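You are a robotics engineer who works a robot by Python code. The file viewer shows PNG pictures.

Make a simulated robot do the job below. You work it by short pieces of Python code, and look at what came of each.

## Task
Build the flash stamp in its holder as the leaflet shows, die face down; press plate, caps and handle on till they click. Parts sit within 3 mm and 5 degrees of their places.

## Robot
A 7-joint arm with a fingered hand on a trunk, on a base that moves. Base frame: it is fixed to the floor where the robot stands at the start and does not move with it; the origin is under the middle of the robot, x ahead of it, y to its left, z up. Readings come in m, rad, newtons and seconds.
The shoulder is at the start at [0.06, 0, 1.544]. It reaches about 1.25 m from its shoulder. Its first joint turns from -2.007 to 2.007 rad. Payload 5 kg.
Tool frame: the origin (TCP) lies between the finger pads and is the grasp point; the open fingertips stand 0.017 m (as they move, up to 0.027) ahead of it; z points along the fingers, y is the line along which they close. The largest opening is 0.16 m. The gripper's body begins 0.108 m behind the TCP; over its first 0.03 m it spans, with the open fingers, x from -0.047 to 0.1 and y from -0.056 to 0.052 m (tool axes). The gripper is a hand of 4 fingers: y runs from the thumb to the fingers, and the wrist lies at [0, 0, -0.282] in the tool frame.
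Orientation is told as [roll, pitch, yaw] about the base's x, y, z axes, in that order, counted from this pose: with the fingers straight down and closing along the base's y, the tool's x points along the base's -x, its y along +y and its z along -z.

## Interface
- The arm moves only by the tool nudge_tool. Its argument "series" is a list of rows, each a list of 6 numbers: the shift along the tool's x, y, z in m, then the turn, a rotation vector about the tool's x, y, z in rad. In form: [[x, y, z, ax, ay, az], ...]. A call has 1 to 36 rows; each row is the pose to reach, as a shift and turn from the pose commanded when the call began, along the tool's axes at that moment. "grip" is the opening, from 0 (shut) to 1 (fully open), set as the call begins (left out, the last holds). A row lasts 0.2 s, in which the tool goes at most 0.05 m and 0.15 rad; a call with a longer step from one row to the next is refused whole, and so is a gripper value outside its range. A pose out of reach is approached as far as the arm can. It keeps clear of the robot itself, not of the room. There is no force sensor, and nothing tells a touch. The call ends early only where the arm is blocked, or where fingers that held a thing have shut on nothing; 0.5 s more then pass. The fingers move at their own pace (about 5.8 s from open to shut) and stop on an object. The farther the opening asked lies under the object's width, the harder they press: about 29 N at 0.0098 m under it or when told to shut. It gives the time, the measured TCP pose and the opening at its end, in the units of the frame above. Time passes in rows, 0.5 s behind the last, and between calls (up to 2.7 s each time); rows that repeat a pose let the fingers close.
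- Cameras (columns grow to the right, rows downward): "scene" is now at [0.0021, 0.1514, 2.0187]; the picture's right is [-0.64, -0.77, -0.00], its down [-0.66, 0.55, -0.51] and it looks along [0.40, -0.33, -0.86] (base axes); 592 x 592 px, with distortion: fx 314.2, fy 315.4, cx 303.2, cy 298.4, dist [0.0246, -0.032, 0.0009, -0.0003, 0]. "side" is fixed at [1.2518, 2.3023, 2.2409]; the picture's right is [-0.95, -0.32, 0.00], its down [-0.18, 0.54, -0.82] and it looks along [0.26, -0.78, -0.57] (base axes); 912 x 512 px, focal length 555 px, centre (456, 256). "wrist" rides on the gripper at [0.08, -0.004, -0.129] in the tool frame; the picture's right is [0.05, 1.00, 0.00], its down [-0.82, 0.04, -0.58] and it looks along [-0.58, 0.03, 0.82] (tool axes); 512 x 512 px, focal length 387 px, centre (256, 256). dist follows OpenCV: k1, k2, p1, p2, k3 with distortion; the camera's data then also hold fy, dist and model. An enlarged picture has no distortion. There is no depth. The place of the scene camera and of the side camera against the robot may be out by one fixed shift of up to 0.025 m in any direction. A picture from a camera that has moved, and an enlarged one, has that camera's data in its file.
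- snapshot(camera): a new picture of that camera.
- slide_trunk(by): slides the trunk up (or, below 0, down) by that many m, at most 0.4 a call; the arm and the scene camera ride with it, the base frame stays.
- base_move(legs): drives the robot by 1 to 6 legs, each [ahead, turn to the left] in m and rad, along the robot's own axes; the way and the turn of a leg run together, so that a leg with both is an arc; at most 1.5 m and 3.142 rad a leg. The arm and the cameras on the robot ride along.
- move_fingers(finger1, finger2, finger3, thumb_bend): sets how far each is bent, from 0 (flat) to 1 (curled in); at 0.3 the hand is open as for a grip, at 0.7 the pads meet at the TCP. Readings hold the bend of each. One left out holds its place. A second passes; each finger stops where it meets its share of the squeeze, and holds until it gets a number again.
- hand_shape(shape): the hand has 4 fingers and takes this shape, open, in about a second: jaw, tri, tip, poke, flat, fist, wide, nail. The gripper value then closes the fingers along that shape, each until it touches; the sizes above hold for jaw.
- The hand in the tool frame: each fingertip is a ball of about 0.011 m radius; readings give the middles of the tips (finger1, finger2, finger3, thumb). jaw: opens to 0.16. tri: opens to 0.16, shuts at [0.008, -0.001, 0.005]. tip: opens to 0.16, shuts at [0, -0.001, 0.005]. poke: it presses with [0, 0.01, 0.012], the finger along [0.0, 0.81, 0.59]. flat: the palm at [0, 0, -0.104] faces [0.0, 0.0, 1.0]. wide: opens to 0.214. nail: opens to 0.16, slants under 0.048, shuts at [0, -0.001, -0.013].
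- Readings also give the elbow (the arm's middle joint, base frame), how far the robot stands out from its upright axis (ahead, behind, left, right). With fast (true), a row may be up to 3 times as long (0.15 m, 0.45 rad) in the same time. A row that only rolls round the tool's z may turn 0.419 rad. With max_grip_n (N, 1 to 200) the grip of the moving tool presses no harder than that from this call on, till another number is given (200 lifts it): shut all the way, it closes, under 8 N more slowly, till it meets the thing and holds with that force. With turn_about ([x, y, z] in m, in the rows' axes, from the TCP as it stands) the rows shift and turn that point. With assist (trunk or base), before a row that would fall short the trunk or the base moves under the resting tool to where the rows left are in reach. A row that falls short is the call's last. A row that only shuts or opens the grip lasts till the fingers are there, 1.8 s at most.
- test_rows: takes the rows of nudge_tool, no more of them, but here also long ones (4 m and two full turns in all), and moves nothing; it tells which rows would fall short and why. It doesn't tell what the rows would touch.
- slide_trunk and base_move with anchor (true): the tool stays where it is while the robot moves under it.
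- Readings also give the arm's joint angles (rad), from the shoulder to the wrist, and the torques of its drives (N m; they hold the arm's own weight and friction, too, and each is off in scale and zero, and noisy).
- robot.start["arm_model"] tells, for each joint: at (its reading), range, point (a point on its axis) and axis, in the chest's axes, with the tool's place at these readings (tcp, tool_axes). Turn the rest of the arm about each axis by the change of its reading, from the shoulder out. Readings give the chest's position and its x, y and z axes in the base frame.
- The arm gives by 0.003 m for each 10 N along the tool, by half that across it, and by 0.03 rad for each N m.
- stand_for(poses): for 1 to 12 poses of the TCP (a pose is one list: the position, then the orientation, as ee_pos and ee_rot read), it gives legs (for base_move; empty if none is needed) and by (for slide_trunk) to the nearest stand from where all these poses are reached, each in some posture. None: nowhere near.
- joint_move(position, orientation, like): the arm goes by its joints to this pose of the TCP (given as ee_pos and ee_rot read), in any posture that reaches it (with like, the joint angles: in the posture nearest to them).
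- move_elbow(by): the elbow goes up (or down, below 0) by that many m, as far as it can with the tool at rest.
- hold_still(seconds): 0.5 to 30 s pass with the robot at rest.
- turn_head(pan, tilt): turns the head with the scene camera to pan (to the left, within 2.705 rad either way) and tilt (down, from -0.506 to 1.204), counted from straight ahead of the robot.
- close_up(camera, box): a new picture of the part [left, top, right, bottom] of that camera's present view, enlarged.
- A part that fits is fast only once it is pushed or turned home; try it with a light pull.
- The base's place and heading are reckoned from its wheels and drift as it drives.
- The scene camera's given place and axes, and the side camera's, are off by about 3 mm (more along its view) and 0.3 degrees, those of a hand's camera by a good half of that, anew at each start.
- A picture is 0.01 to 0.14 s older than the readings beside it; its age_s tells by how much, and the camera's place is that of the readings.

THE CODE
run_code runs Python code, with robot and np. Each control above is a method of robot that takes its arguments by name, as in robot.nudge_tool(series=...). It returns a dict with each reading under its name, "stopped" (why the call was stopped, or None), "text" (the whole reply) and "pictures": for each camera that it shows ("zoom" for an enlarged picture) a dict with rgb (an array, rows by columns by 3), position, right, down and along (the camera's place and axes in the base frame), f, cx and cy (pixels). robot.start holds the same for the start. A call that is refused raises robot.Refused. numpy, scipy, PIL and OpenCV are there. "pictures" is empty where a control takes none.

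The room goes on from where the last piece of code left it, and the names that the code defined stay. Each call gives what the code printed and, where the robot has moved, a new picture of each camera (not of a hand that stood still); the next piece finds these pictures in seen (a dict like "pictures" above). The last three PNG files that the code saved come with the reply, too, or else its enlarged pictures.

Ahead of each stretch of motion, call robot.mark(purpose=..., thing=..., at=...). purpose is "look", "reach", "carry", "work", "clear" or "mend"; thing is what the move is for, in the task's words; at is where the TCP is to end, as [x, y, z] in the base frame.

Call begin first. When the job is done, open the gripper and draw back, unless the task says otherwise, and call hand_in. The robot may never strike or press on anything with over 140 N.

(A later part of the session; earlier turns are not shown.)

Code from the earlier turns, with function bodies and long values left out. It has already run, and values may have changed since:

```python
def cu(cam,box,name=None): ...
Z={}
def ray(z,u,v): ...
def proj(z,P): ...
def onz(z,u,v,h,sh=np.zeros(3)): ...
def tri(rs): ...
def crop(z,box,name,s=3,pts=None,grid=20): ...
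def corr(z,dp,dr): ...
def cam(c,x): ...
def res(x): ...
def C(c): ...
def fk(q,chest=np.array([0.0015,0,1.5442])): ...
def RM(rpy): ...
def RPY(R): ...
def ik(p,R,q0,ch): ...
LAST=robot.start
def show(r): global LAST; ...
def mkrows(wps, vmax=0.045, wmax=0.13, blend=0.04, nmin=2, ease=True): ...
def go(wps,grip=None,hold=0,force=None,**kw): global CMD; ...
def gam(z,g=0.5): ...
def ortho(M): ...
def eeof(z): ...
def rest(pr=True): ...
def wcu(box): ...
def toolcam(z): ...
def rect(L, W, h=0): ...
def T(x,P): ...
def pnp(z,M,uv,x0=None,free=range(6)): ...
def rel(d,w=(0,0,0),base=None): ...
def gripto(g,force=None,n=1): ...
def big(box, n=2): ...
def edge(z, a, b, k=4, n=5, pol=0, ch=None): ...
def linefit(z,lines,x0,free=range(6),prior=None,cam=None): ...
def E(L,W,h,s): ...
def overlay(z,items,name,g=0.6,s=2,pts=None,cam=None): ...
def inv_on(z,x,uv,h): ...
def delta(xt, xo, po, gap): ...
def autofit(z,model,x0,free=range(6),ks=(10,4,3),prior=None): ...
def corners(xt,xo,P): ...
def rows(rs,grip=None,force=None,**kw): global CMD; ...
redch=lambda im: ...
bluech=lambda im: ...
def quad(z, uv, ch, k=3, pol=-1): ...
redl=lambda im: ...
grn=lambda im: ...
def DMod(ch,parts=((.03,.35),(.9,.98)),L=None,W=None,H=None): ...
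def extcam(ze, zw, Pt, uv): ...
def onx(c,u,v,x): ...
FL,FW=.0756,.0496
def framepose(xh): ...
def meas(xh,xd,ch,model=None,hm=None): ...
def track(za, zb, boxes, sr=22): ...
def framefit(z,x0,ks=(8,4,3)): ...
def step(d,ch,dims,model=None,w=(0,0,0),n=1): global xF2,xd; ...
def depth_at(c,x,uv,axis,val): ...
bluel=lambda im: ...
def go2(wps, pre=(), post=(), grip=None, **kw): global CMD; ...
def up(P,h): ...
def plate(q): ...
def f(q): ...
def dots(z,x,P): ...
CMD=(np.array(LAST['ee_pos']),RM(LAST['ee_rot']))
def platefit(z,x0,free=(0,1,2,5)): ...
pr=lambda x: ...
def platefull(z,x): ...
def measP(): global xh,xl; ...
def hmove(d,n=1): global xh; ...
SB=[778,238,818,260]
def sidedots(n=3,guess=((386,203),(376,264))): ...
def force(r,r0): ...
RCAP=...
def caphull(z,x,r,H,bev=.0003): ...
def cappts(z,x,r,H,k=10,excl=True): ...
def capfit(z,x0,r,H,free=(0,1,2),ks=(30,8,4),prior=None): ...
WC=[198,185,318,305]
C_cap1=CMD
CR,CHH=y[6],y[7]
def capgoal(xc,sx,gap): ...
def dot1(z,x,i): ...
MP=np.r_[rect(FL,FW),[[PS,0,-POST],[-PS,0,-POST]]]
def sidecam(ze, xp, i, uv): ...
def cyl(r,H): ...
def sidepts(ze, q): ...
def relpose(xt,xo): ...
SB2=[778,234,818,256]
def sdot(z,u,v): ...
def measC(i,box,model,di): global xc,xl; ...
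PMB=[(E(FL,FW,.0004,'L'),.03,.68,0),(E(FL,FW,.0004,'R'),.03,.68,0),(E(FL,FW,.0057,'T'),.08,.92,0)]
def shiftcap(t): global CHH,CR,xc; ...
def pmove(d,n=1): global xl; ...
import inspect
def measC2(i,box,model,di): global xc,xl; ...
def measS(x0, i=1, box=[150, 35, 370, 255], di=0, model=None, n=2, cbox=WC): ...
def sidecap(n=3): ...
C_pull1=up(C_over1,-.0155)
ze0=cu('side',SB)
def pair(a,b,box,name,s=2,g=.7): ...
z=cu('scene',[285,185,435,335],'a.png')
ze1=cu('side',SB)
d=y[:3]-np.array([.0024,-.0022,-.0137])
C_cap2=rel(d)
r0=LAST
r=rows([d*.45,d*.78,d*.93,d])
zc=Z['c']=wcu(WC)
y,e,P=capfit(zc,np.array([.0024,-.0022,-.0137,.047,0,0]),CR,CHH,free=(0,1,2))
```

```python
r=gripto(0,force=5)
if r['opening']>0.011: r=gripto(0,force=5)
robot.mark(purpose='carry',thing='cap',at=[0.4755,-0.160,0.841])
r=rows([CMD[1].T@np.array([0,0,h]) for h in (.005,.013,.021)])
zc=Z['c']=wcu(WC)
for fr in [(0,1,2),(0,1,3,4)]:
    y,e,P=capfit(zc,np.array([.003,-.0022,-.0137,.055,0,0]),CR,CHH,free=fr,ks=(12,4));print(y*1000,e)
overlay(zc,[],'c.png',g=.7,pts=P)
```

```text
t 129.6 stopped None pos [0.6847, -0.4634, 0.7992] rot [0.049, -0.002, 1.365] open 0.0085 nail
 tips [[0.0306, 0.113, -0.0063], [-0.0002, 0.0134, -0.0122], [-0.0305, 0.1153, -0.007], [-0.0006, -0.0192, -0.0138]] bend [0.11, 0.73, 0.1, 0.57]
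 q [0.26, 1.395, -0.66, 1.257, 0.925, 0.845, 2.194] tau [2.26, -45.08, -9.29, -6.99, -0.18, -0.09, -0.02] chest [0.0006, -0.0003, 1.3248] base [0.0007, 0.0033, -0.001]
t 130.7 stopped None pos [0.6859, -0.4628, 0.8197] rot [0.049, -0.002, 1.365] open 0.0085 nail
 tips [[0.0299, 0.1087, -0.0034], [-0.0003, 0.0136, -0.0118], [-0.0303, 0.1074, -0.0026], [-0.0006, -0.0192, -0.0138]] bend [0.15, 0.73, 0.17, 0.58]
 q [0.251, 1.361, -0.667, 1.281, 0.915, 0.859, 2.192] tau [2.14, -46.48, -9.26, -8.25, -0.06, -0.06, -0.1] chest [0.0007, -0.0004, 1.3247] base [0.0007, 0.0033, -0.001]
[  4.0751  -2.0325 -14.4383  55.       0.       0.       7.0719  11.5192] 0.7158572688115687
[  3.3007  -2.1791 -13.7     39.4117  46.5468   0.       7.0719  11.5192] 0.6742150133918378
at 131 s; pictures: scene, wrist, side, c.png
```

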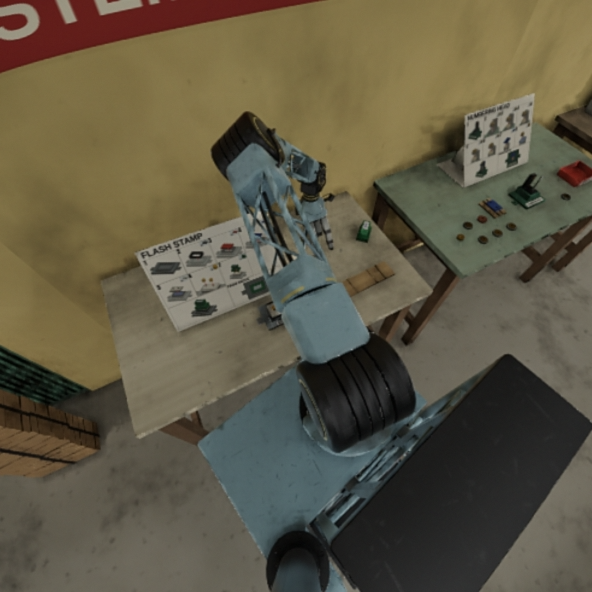

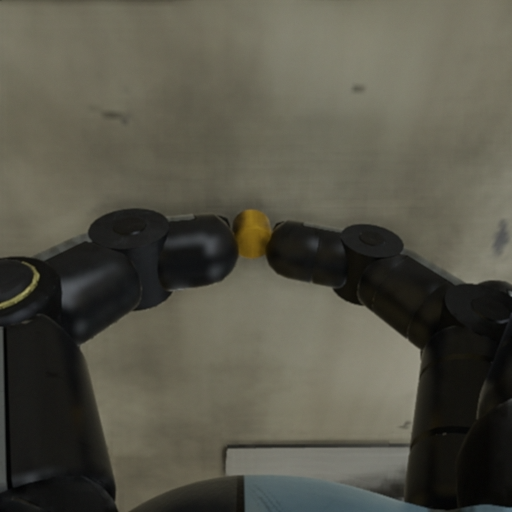

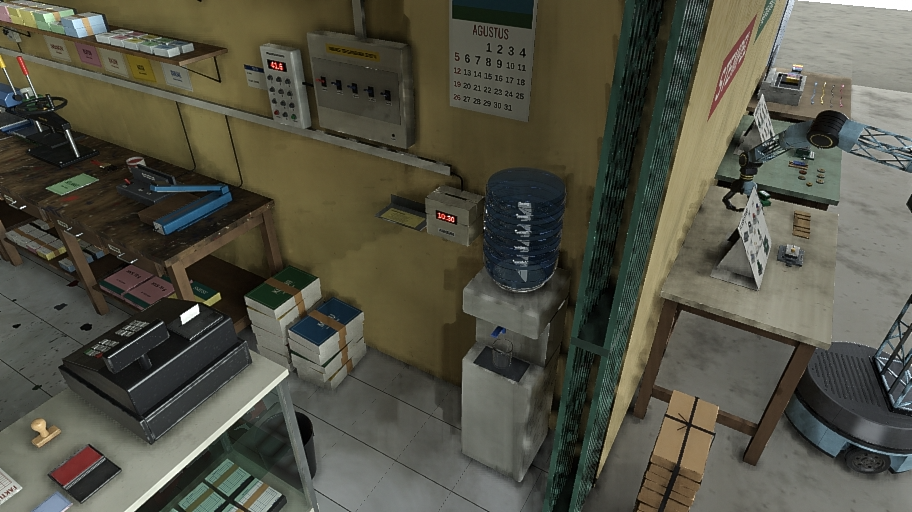

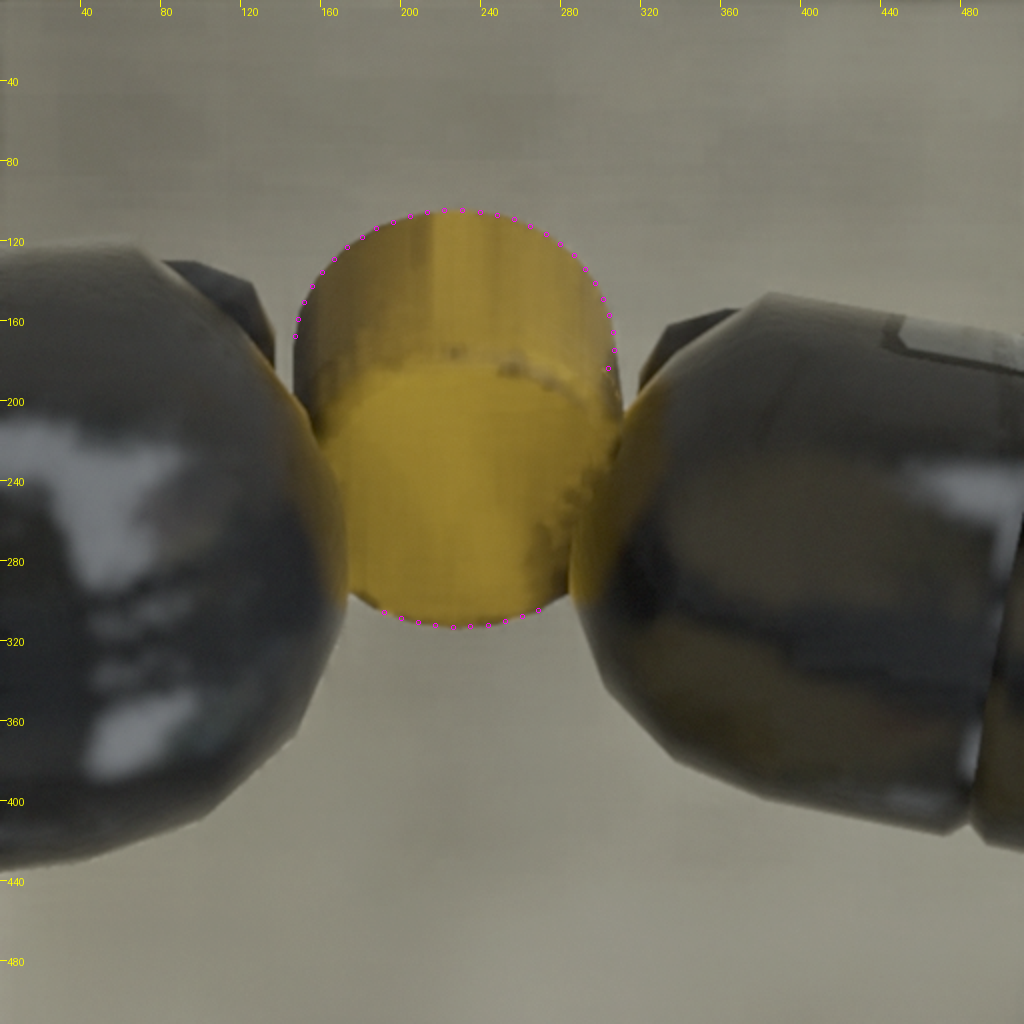

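```python
xc=np.array([.0035,-.00215,-.0139,.048,.03,0])
xp_=np.array([.0208,-.0028,.0018,.047,.001,.006])
post=C_pull1[0]+RCAP@T(xp_,MP[4]);w1=(post+[0,0,.003]-RCAP@T(xc,np.array([0,0,CHH])),RCAP)
w2=capgoal(xc,1,.003);print(w1[0],w2[0])
w=(w1[0]*.7+w2[0]*.3,RCAP)
r=go2([(np.array([0.665,-0.452,0.852]),RCAP),(np.array([0.50,-0.35,0.882]),RCAP),up(w,.028),up(w,.010)],post=[up(w,.004),w],blend=0.05)
xl=xp_.copy();xl[:3]=RCAP.T@(C_pull1[0]+RCAP@xp_[:3]-w[0]);print(xl)
z=wcu([150,115,370,335]);overlay(z,[(T(xl,rect(FL,FW)),'red')],'a.png',g=.7)
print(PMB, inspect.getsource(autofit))
```

```text
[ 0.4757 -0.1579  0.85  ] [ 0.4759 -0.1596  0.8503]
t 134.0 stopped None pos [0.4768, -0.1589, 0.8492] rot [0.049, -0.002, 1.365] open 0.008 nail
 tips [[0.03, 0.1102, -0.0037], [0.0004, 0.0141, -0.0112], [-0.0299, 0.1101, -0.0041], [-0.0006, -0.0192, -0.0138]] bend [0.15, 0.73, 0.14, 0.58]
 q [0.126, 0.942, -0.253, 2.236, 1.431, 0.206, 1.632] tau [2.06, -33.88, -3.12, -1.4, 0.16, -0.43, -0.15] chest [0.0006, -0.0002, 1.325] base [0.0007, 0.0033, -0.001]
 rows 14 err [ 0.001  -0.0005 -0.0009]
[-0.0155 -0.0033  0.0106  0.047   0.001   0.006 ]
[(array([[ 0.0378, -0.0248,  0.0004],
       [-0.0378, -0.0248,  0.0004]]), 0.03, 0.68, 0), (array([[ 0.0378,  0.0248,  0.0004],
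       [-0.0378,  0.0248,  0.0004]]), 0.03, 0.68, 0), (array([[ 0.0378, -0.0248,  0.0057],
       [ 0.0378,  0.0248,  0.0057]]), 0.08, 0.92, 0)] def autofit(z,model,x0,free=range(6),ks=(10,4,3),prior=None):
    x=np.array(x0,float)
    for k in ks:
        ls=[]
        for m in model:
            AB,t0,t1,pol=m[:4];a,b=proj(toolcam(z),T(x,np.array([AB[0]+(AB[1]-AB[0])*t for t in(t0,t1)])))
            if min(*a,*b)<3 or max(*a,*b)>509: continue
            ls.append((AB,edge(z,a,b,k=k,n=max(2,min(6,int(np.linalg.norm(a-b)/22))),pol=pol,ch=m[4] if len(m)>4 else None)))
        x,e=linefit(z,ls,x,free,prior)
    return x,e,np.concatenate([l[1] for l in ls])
at 134 s; pictures: scene, wrist, side, a.png
```

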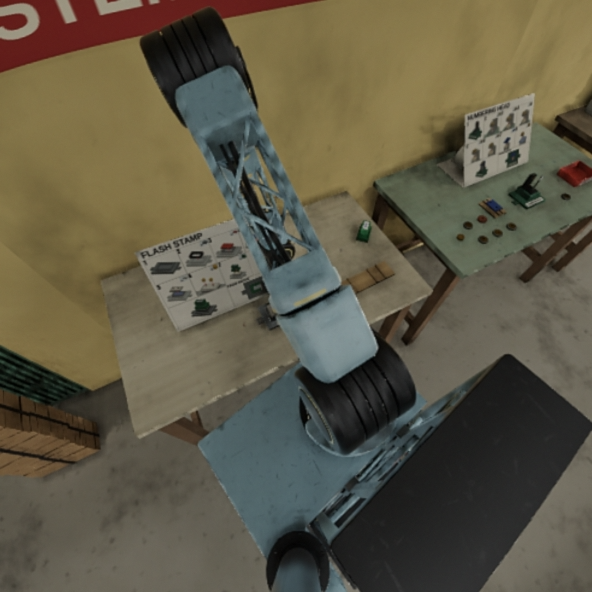

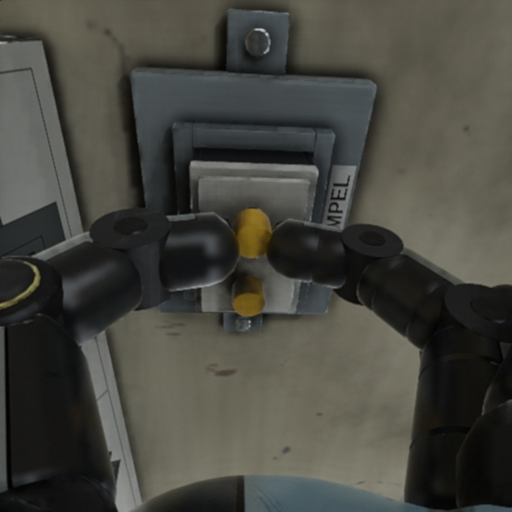

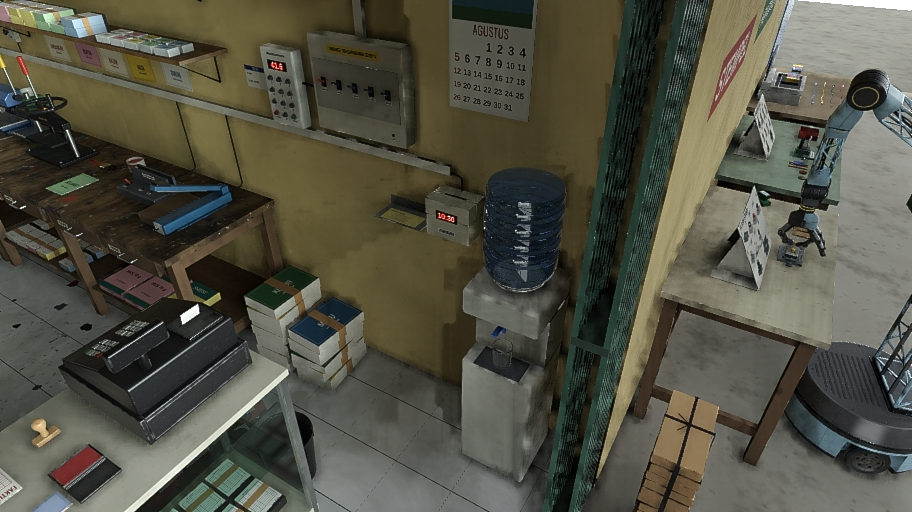

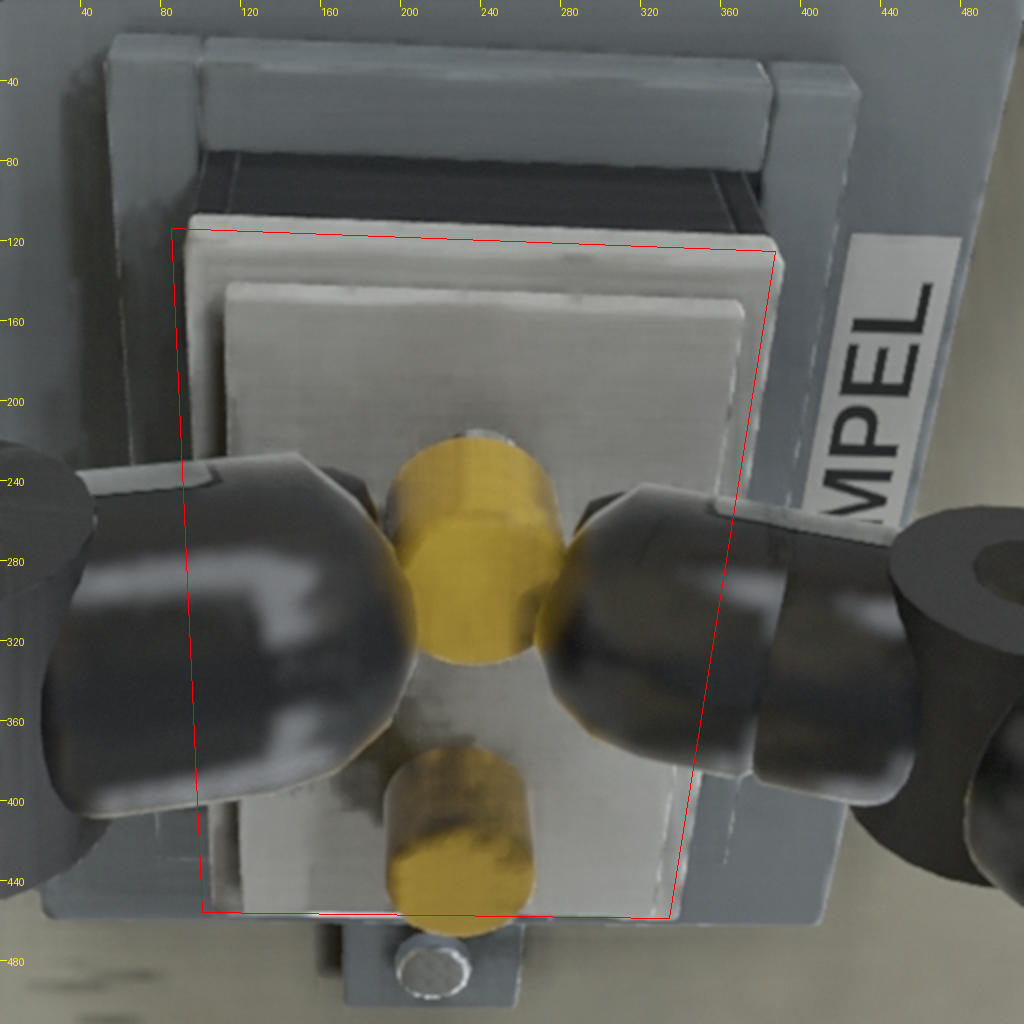

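```python
PMC=[(PMB[0][0],.03,.24,0),(PMB[0][0],.83,.97,0),(PMB[1][0],.03,.25,0),(PMB[1][0],.78,.97,0),PMB[2]]
BC2=[165,140,355,330]
def measC3():
    global xl,xc
    xs=[]
    for _ in range(2):
        z=Z['f']=wcu(BC2);x,e,pts=autofit(z,PMC,xl,free=[0,1,2,5],ks=(9,4,3));xs.append(x)
    xl=np.mean(xs,0);print('plate',np.array(xs)*1000,round(e,2))
    zc=Z['c']=wcu(WC);y,e,P=capfit(zc,xc,CR,CHH,free=(0,1,4),ks=(12,4));xc=y[:6].copy();print('cap',xc*1000,round(e,2))
    ze=Z['sd']=cu('side',SB2)
    print('cap bottom - post top',(T(relpose(xl,xc),np.array([0,0,CHH]))-MP[4])*1000,'top',(T(relpose(xl,xc),np.zeros(3))-MP[4])*1000)
    overlay(z,[(T(xl,rect(FL,FW)),'red')],'a.png',g=.7,pts=pts);crop(gam(ze,.7),(280,170,520,380),'b.png',4);overlay(zc,[],'c.png',g=.7,pts=P)
xl[1]+=.001
measC3()
```

```text
plate [[-16.2572  -2.407   10.3505  47.       1.       5.9411]
 [-16.2572  -2.407   10.3505  47.       1.       5.9411]] 0.08
cap [  3.9646  -2.0581 -13.9     48.      14.8118   0.    ] 0.7
cap bottom - post top [ 1.5418 -0.923  -2.749 ] top [  1.3844  -0.9105 -14.2671]
at 134 s; pictures: a.png, b.png, c.png
```

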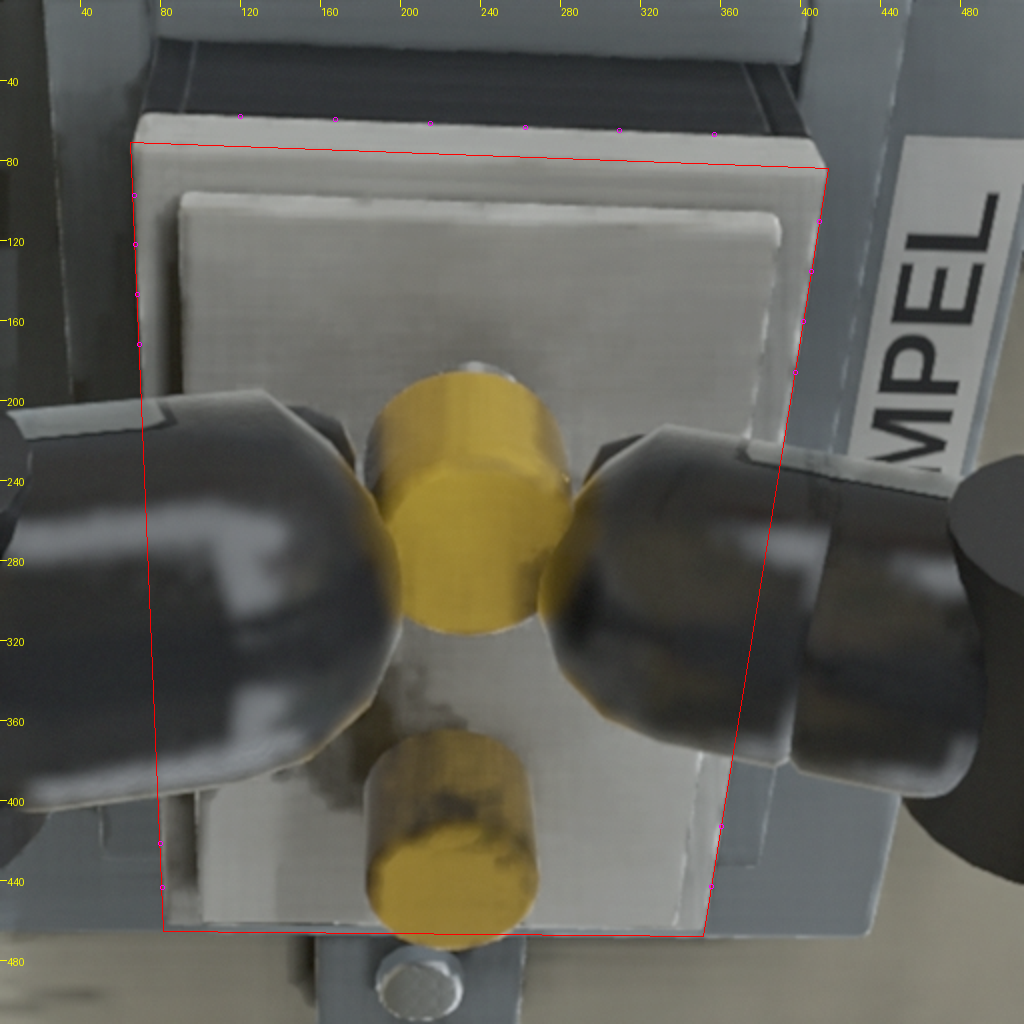

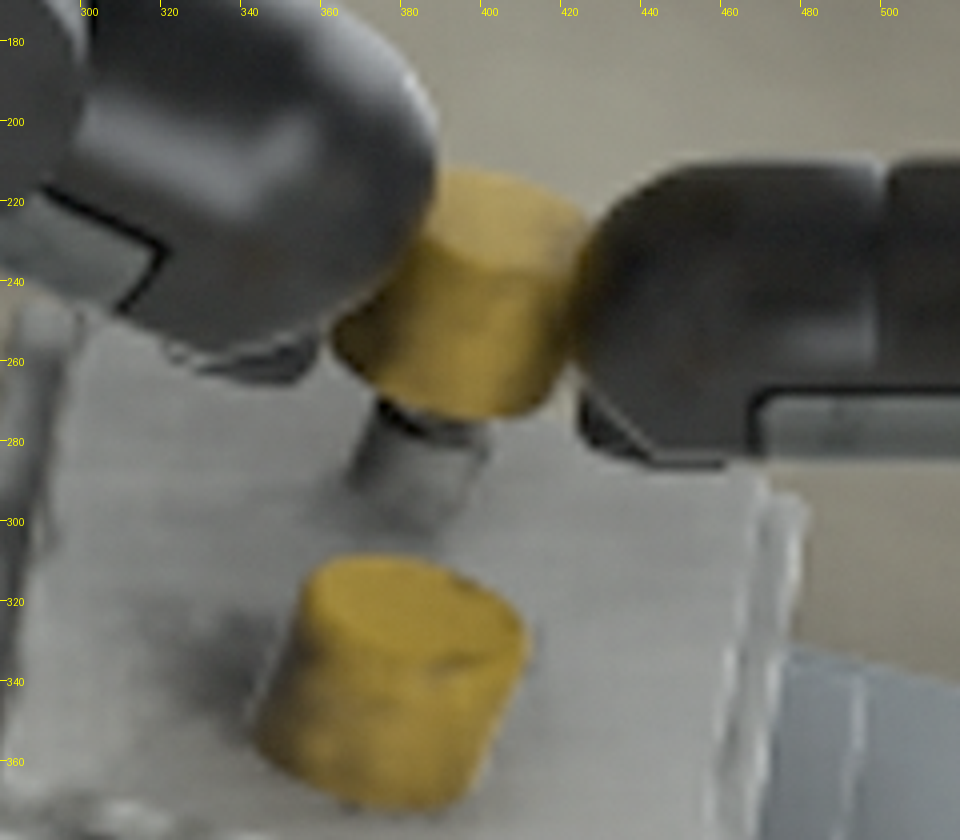

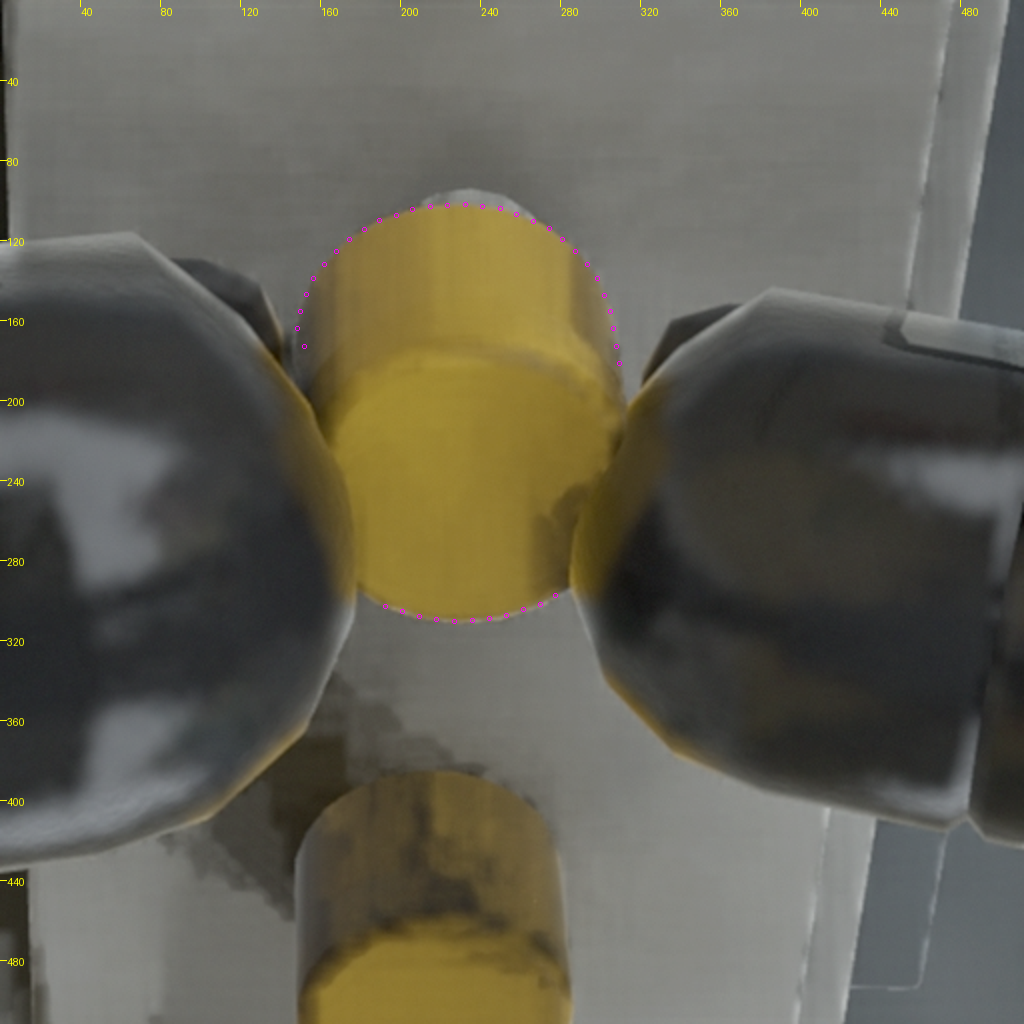

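```python
r0=LAST
r=pmove([-.0013,.0008,.0018]);measC3()
```

```text
t 134.6 stopped None pos [0.4767, -0.1578, 0.8491] rot [0.05, -0.003, 1.364] open 0.008 nail
 tips [[0.03, 0.1102, -0.0037], [0.0004, 0.0141, -0.0112], [-0.0299, 0.1101, -0.0041], [-0.0006, -0.0192, -0.0138]] bend [0.15, 0.73, 0.14, 0.58]
 q [0.131, 0.944, -0.244, 2.238, 1.445, 0.197, 1.62] tau [2.34, -34.51, -2.97, -1.55, 0.24, -0.53, -0.11] chest [0.001, -0.0, 1.325] base [0.0007, 0.0033, -0.001]
plate [[-14.4364  -3.127    8.7393  47.       1.       4.9373]
 [-14.428   -3.127    8.7181  47.       1.       5.1659]] 0.23
cap [  3.9709  -2.0451 -13.9     48.      14.269    0.    ] 0.74
cap bottom - post top [-0.2804 -0.0874 -1.1657] top [ -0.4317  -0.075  -12.6839]
at 135 s; pictures: scene, wrist, side, a.png, b.png, c.png
```

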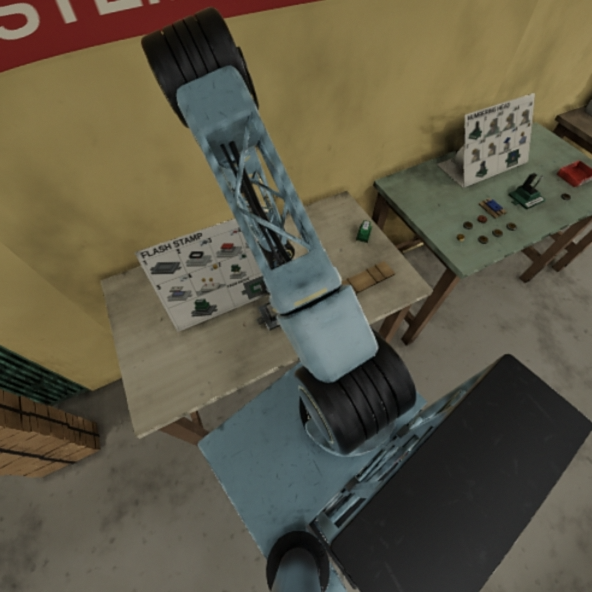

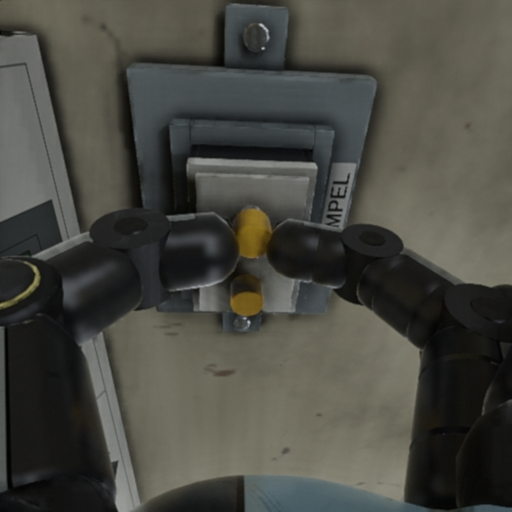

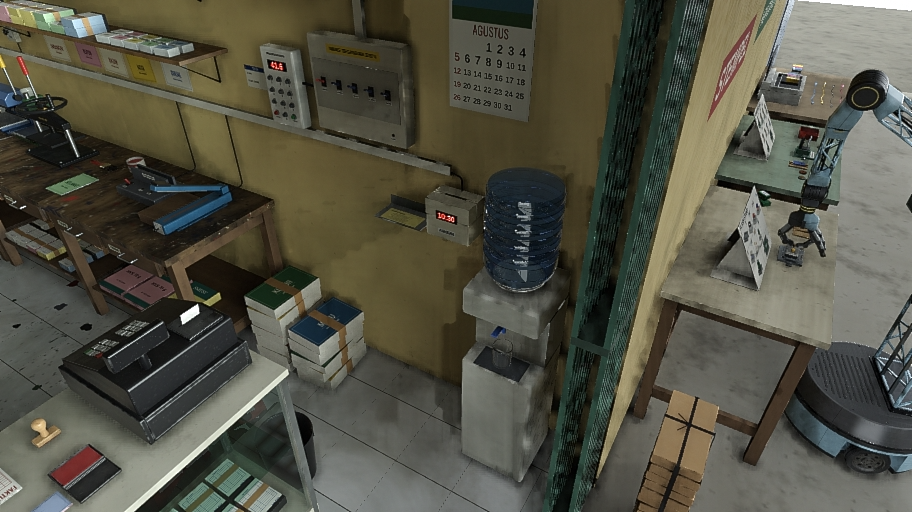

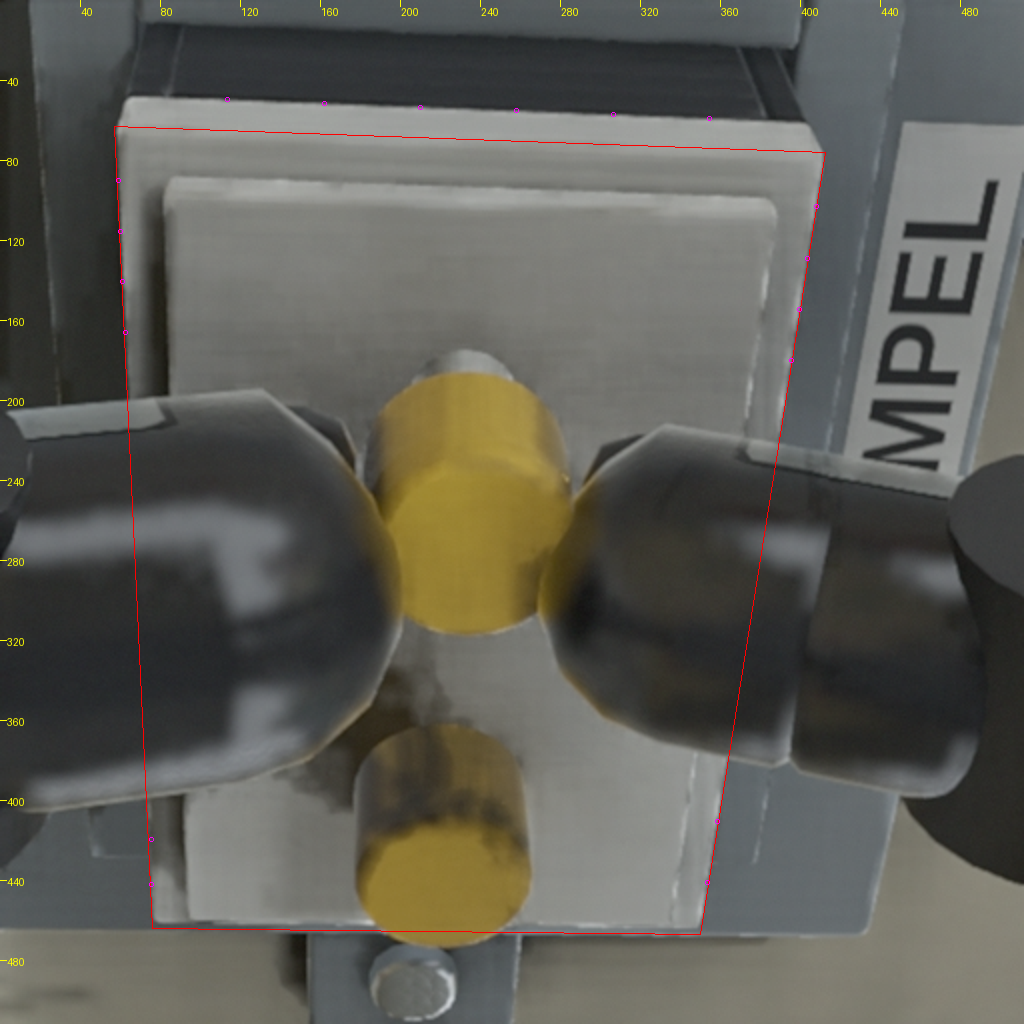

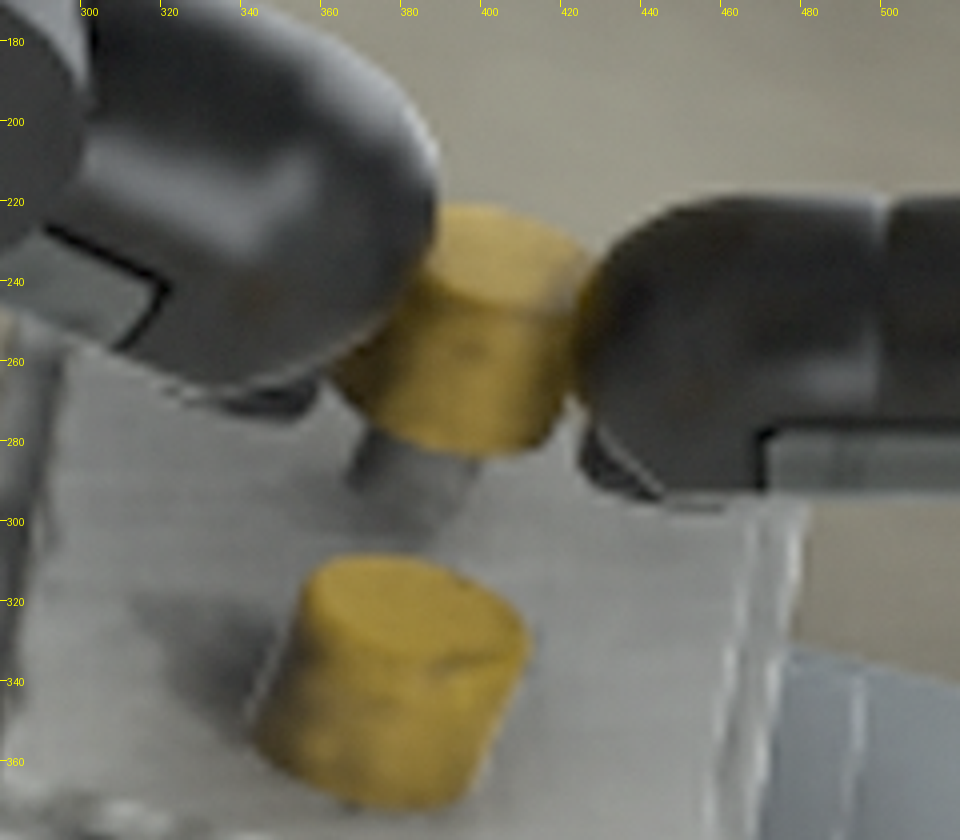

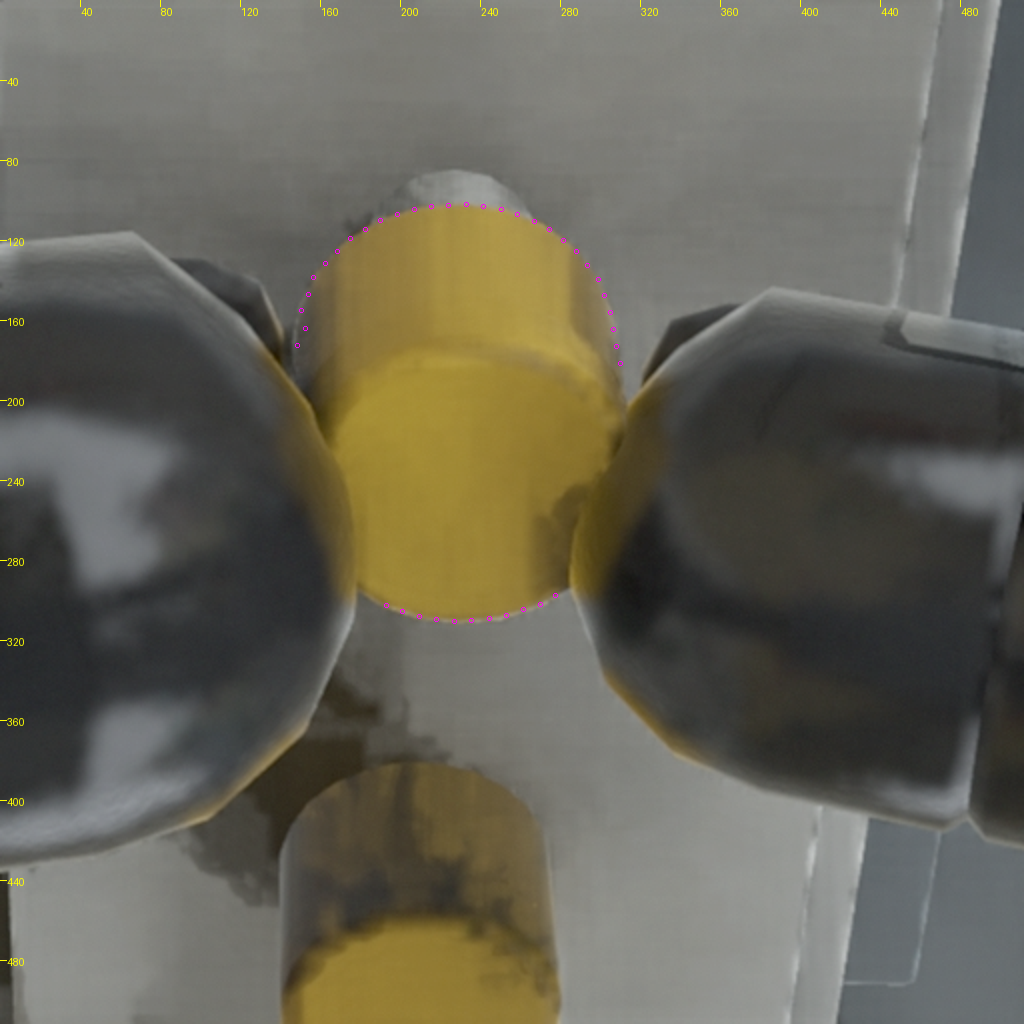

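```python
r=pmove([.0002,0,.0042],3);print(force(r,r0));measC3()
```

```text
t 135.5 stopped None pos [0.4739, -0.1571, 0.845] rot [0.049, -0.004, 1.364] open 0.0081 nail
 tips [[0.03, 0.1102, -0.0037], [0.0004, 0.0141, -0.0112], [-0.0299, 0.1101, -0.0041], [-0.0006, -0.0192, -0.0138]] bend [0.15, 0.73, 0.14, 0.58]
 q [0.147, 0.949, -0.227, 2.236, 1.475, 0.183, 1.585] tau [2.78, -33.59, -2.34, -1.74, 0.14, -0.32, -0.06] chest [0.0009, -0.0003, 1.325] base [0.0007, 0.0033, -0.001]
[ 0.521   0.0796 -1.4451]
plate [[-14.5749  -3.551    4.6557  47.       1.      11.1322]
 [-14.5749  -3.551    4.6557  47.       1.      11.1322]] 0.11
cap [  3.8693  -2.1853 -13.9     48.      31.5644   0.    ] 0.76
cap bottom - post top [-0.0392  0.2717  2.8879] top [-0.388   0.2874 -8.626 ]
at 136 s; pictures: scene, wrist, side, a.png, b.png, c.png
```

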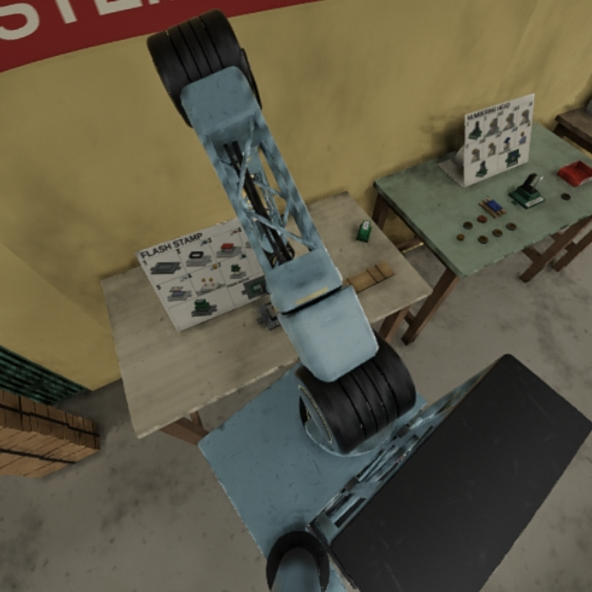

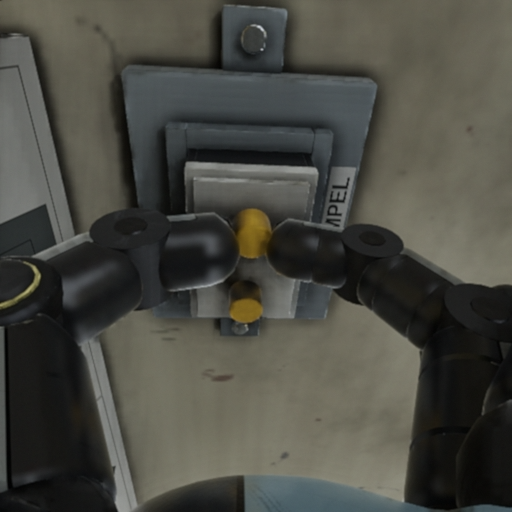

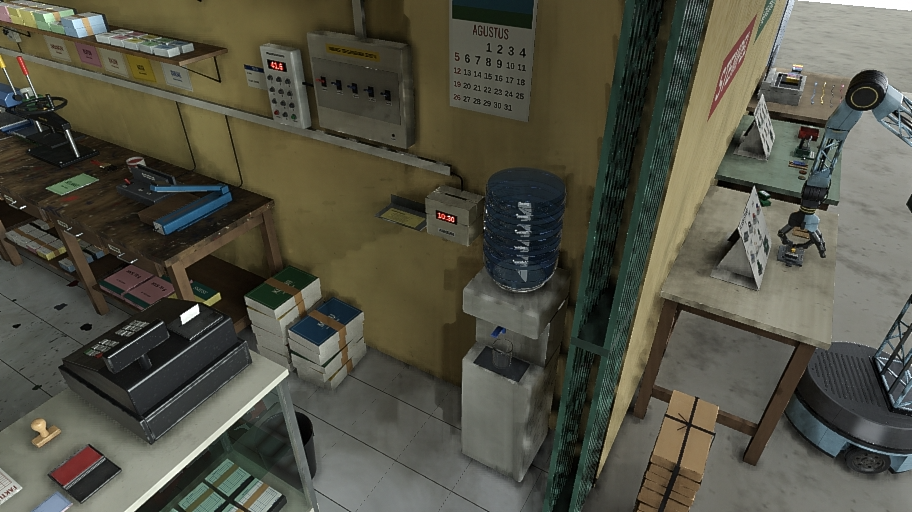

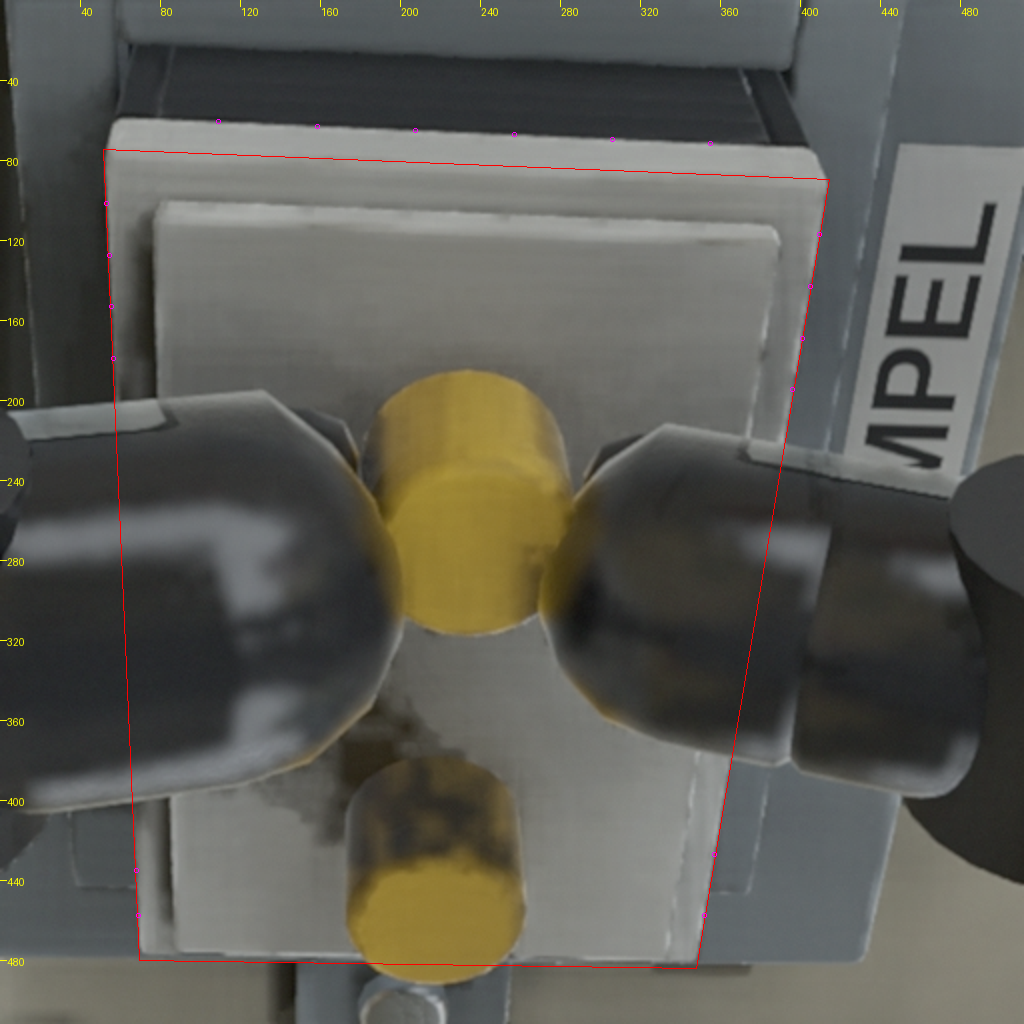

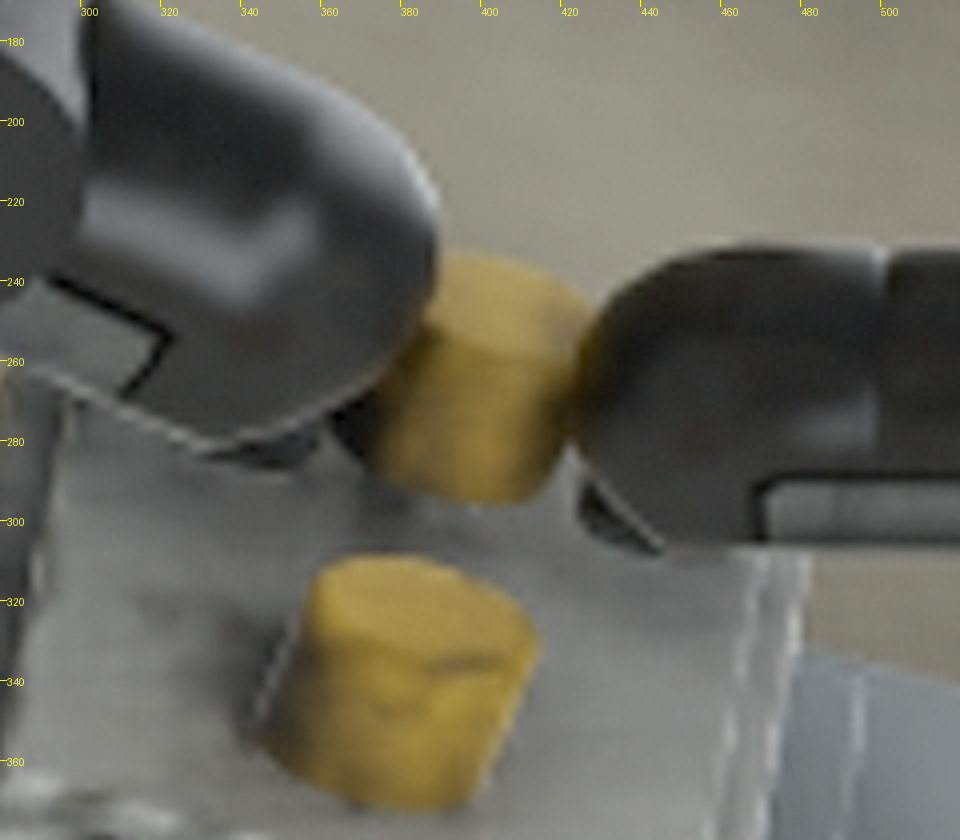

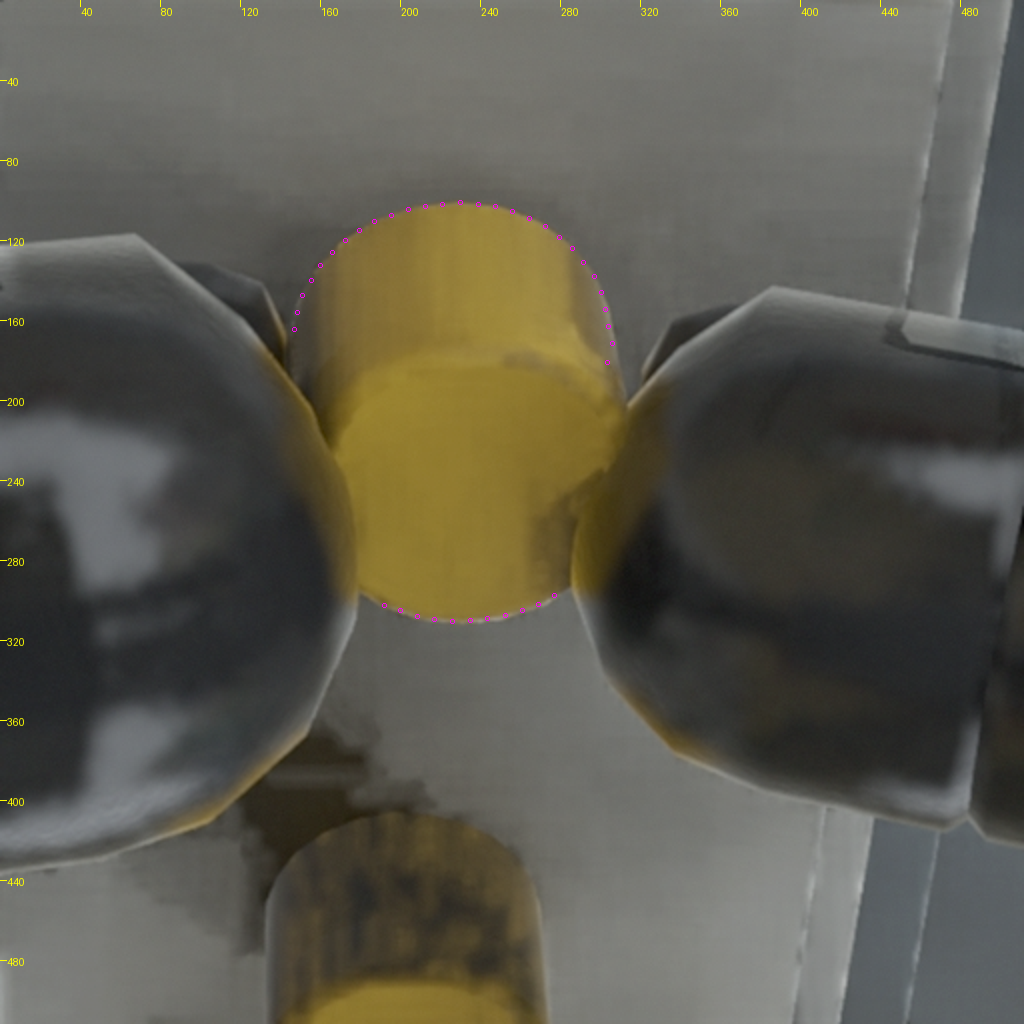

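```python
r=pmove([.0003,-.0005,.0032],2);print(force(r,r0));measC3();C_seat2=CMD
robot.mark(purpose='clear',thing='cap',at=list(CMD[0]+[0,0,.016]))
gripto(0.125)
C_over2=(CMD[0]+RCAP@np.array([.0012,0,0])+[0,0,.0155],RCAP)
go([C_over2],nmin=2)
xl[:3]-=RCAP.T@(C_over2[0]-C_seat2[0])
PMD=[(PMB[0][0],.03,.3,0),(PMB[1][0],.03,.3,0),PMB[2]]
xl,xcs=measS(xl,i=0,box=[165,130,355,320],di=None,model=PMD)
ze=Z['sd_pre2']=cu('side',SB2);crop(gam(ze,.7),(280,170,520,380),'b.png',4)
```

```text
t 136.2 stopped None pos [0.4742, -0.1578, 0.8417] rot [0.048, -0.001, 1.362] open 0.0081 nail
 tips [[0.03, 0.1102, -0.0037], [0.0004, 0.0141, -0.0112], [-0.0299, 0.1101, -0.0041], [-0.0006, -0.0192, -0.0138]] bend [0.15, 0.73, 0.14, 0.58]
 q [0.152, 0.955, -0.22, 2.234, 1.487, 0.18, 1.573] tau [2.67, -34.09, -1.91, -0.69, 0.15, -0.61, -0.1] chest [0.0009, -0.0002, 1.325] base [0.0007, 0.0033, -0.001]
[-0.7     0.9761  1.0974]
plate [[-14.6443  -3.1429   2.1503  47.       1.      10.7333]
 [-14.6441  -3.143    2.1498  47.       1.      10.731 ]] 0.09
cap [  3.916   -2.1816 -13.9     48.      24.653    0.    ] 1.02
cap bottom - post top [-0.0093 -0.0072  5.4118] top [-0.2785  0.0074 -6.1043]
t 137.9 stopped None pos [0.4741, -0.1576, 0.8418] rot [0.048, -0.004, 1.366] open 0.0203 nail
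 tips [[0.0304, 0.1225, -0.0119], [0.0002, 0.0199, -0.0121], [-0.0295, 0.1226, -0.0143], [0.0001, -0.0234, -0.0134]] bend [0.03, 0.71, 0.02, 0.55]
 q [0.152, 0.955, -0.22, 2.234, 1.487, 0.18, 1.573] tau [2.33, -34.17, -2.04, -2.44, 0.26, -0.42, -0.09] chest [0.0008, -0.0001, 1.325] base [0.0007, 0.0033, -0.001]
t 138.8 stopped None pos [0.4763, -0.1594, 0.8567] rot [0.048, -0.004, 1.366] open 0.0203 nail
 tips [[0.0299, 0.1214, -0.0117], [0.0002, 0.0199, -0.0121], [-0.0293, 0.1218, -0.0118], [0.0001, -0.0234, -0.0134]] bend [0.04, 0.71, 0.03, 0.55]
 q [0.115, 0.93, -0.264, 2.244, 1.408, 0.213, 1.656] tau [0.83, -33.65, -2.66, -1.89, 0.04, -0.29, -0.14] chest [0.0008, -0.0, 1.325] base [0.0007, 0.0033, -0.001]
 rows 2 err [ 0.0009 -0.0006  0.0003] [ 0.0035 -0.0028  0.006 ]
plate [-15.0235  -2.7835  16.5893  47.       1.      12.058 ] 0.1 cap [ 3.6447 -1.469   1.0446] 0.93 cap top - post top [-0.1662  0.3579 -5.6153]
plate [-15.0151  -2.7809  16.567   47.       1.      11.7973] 0.07 cap [ 3.6335 -1.4669  1.0685] 1.2 cap top - post top [-0.186   0.3647 -5.5693]
at 139 s; pictures: scene, wrist, side, a.png, c.png, b.png
```

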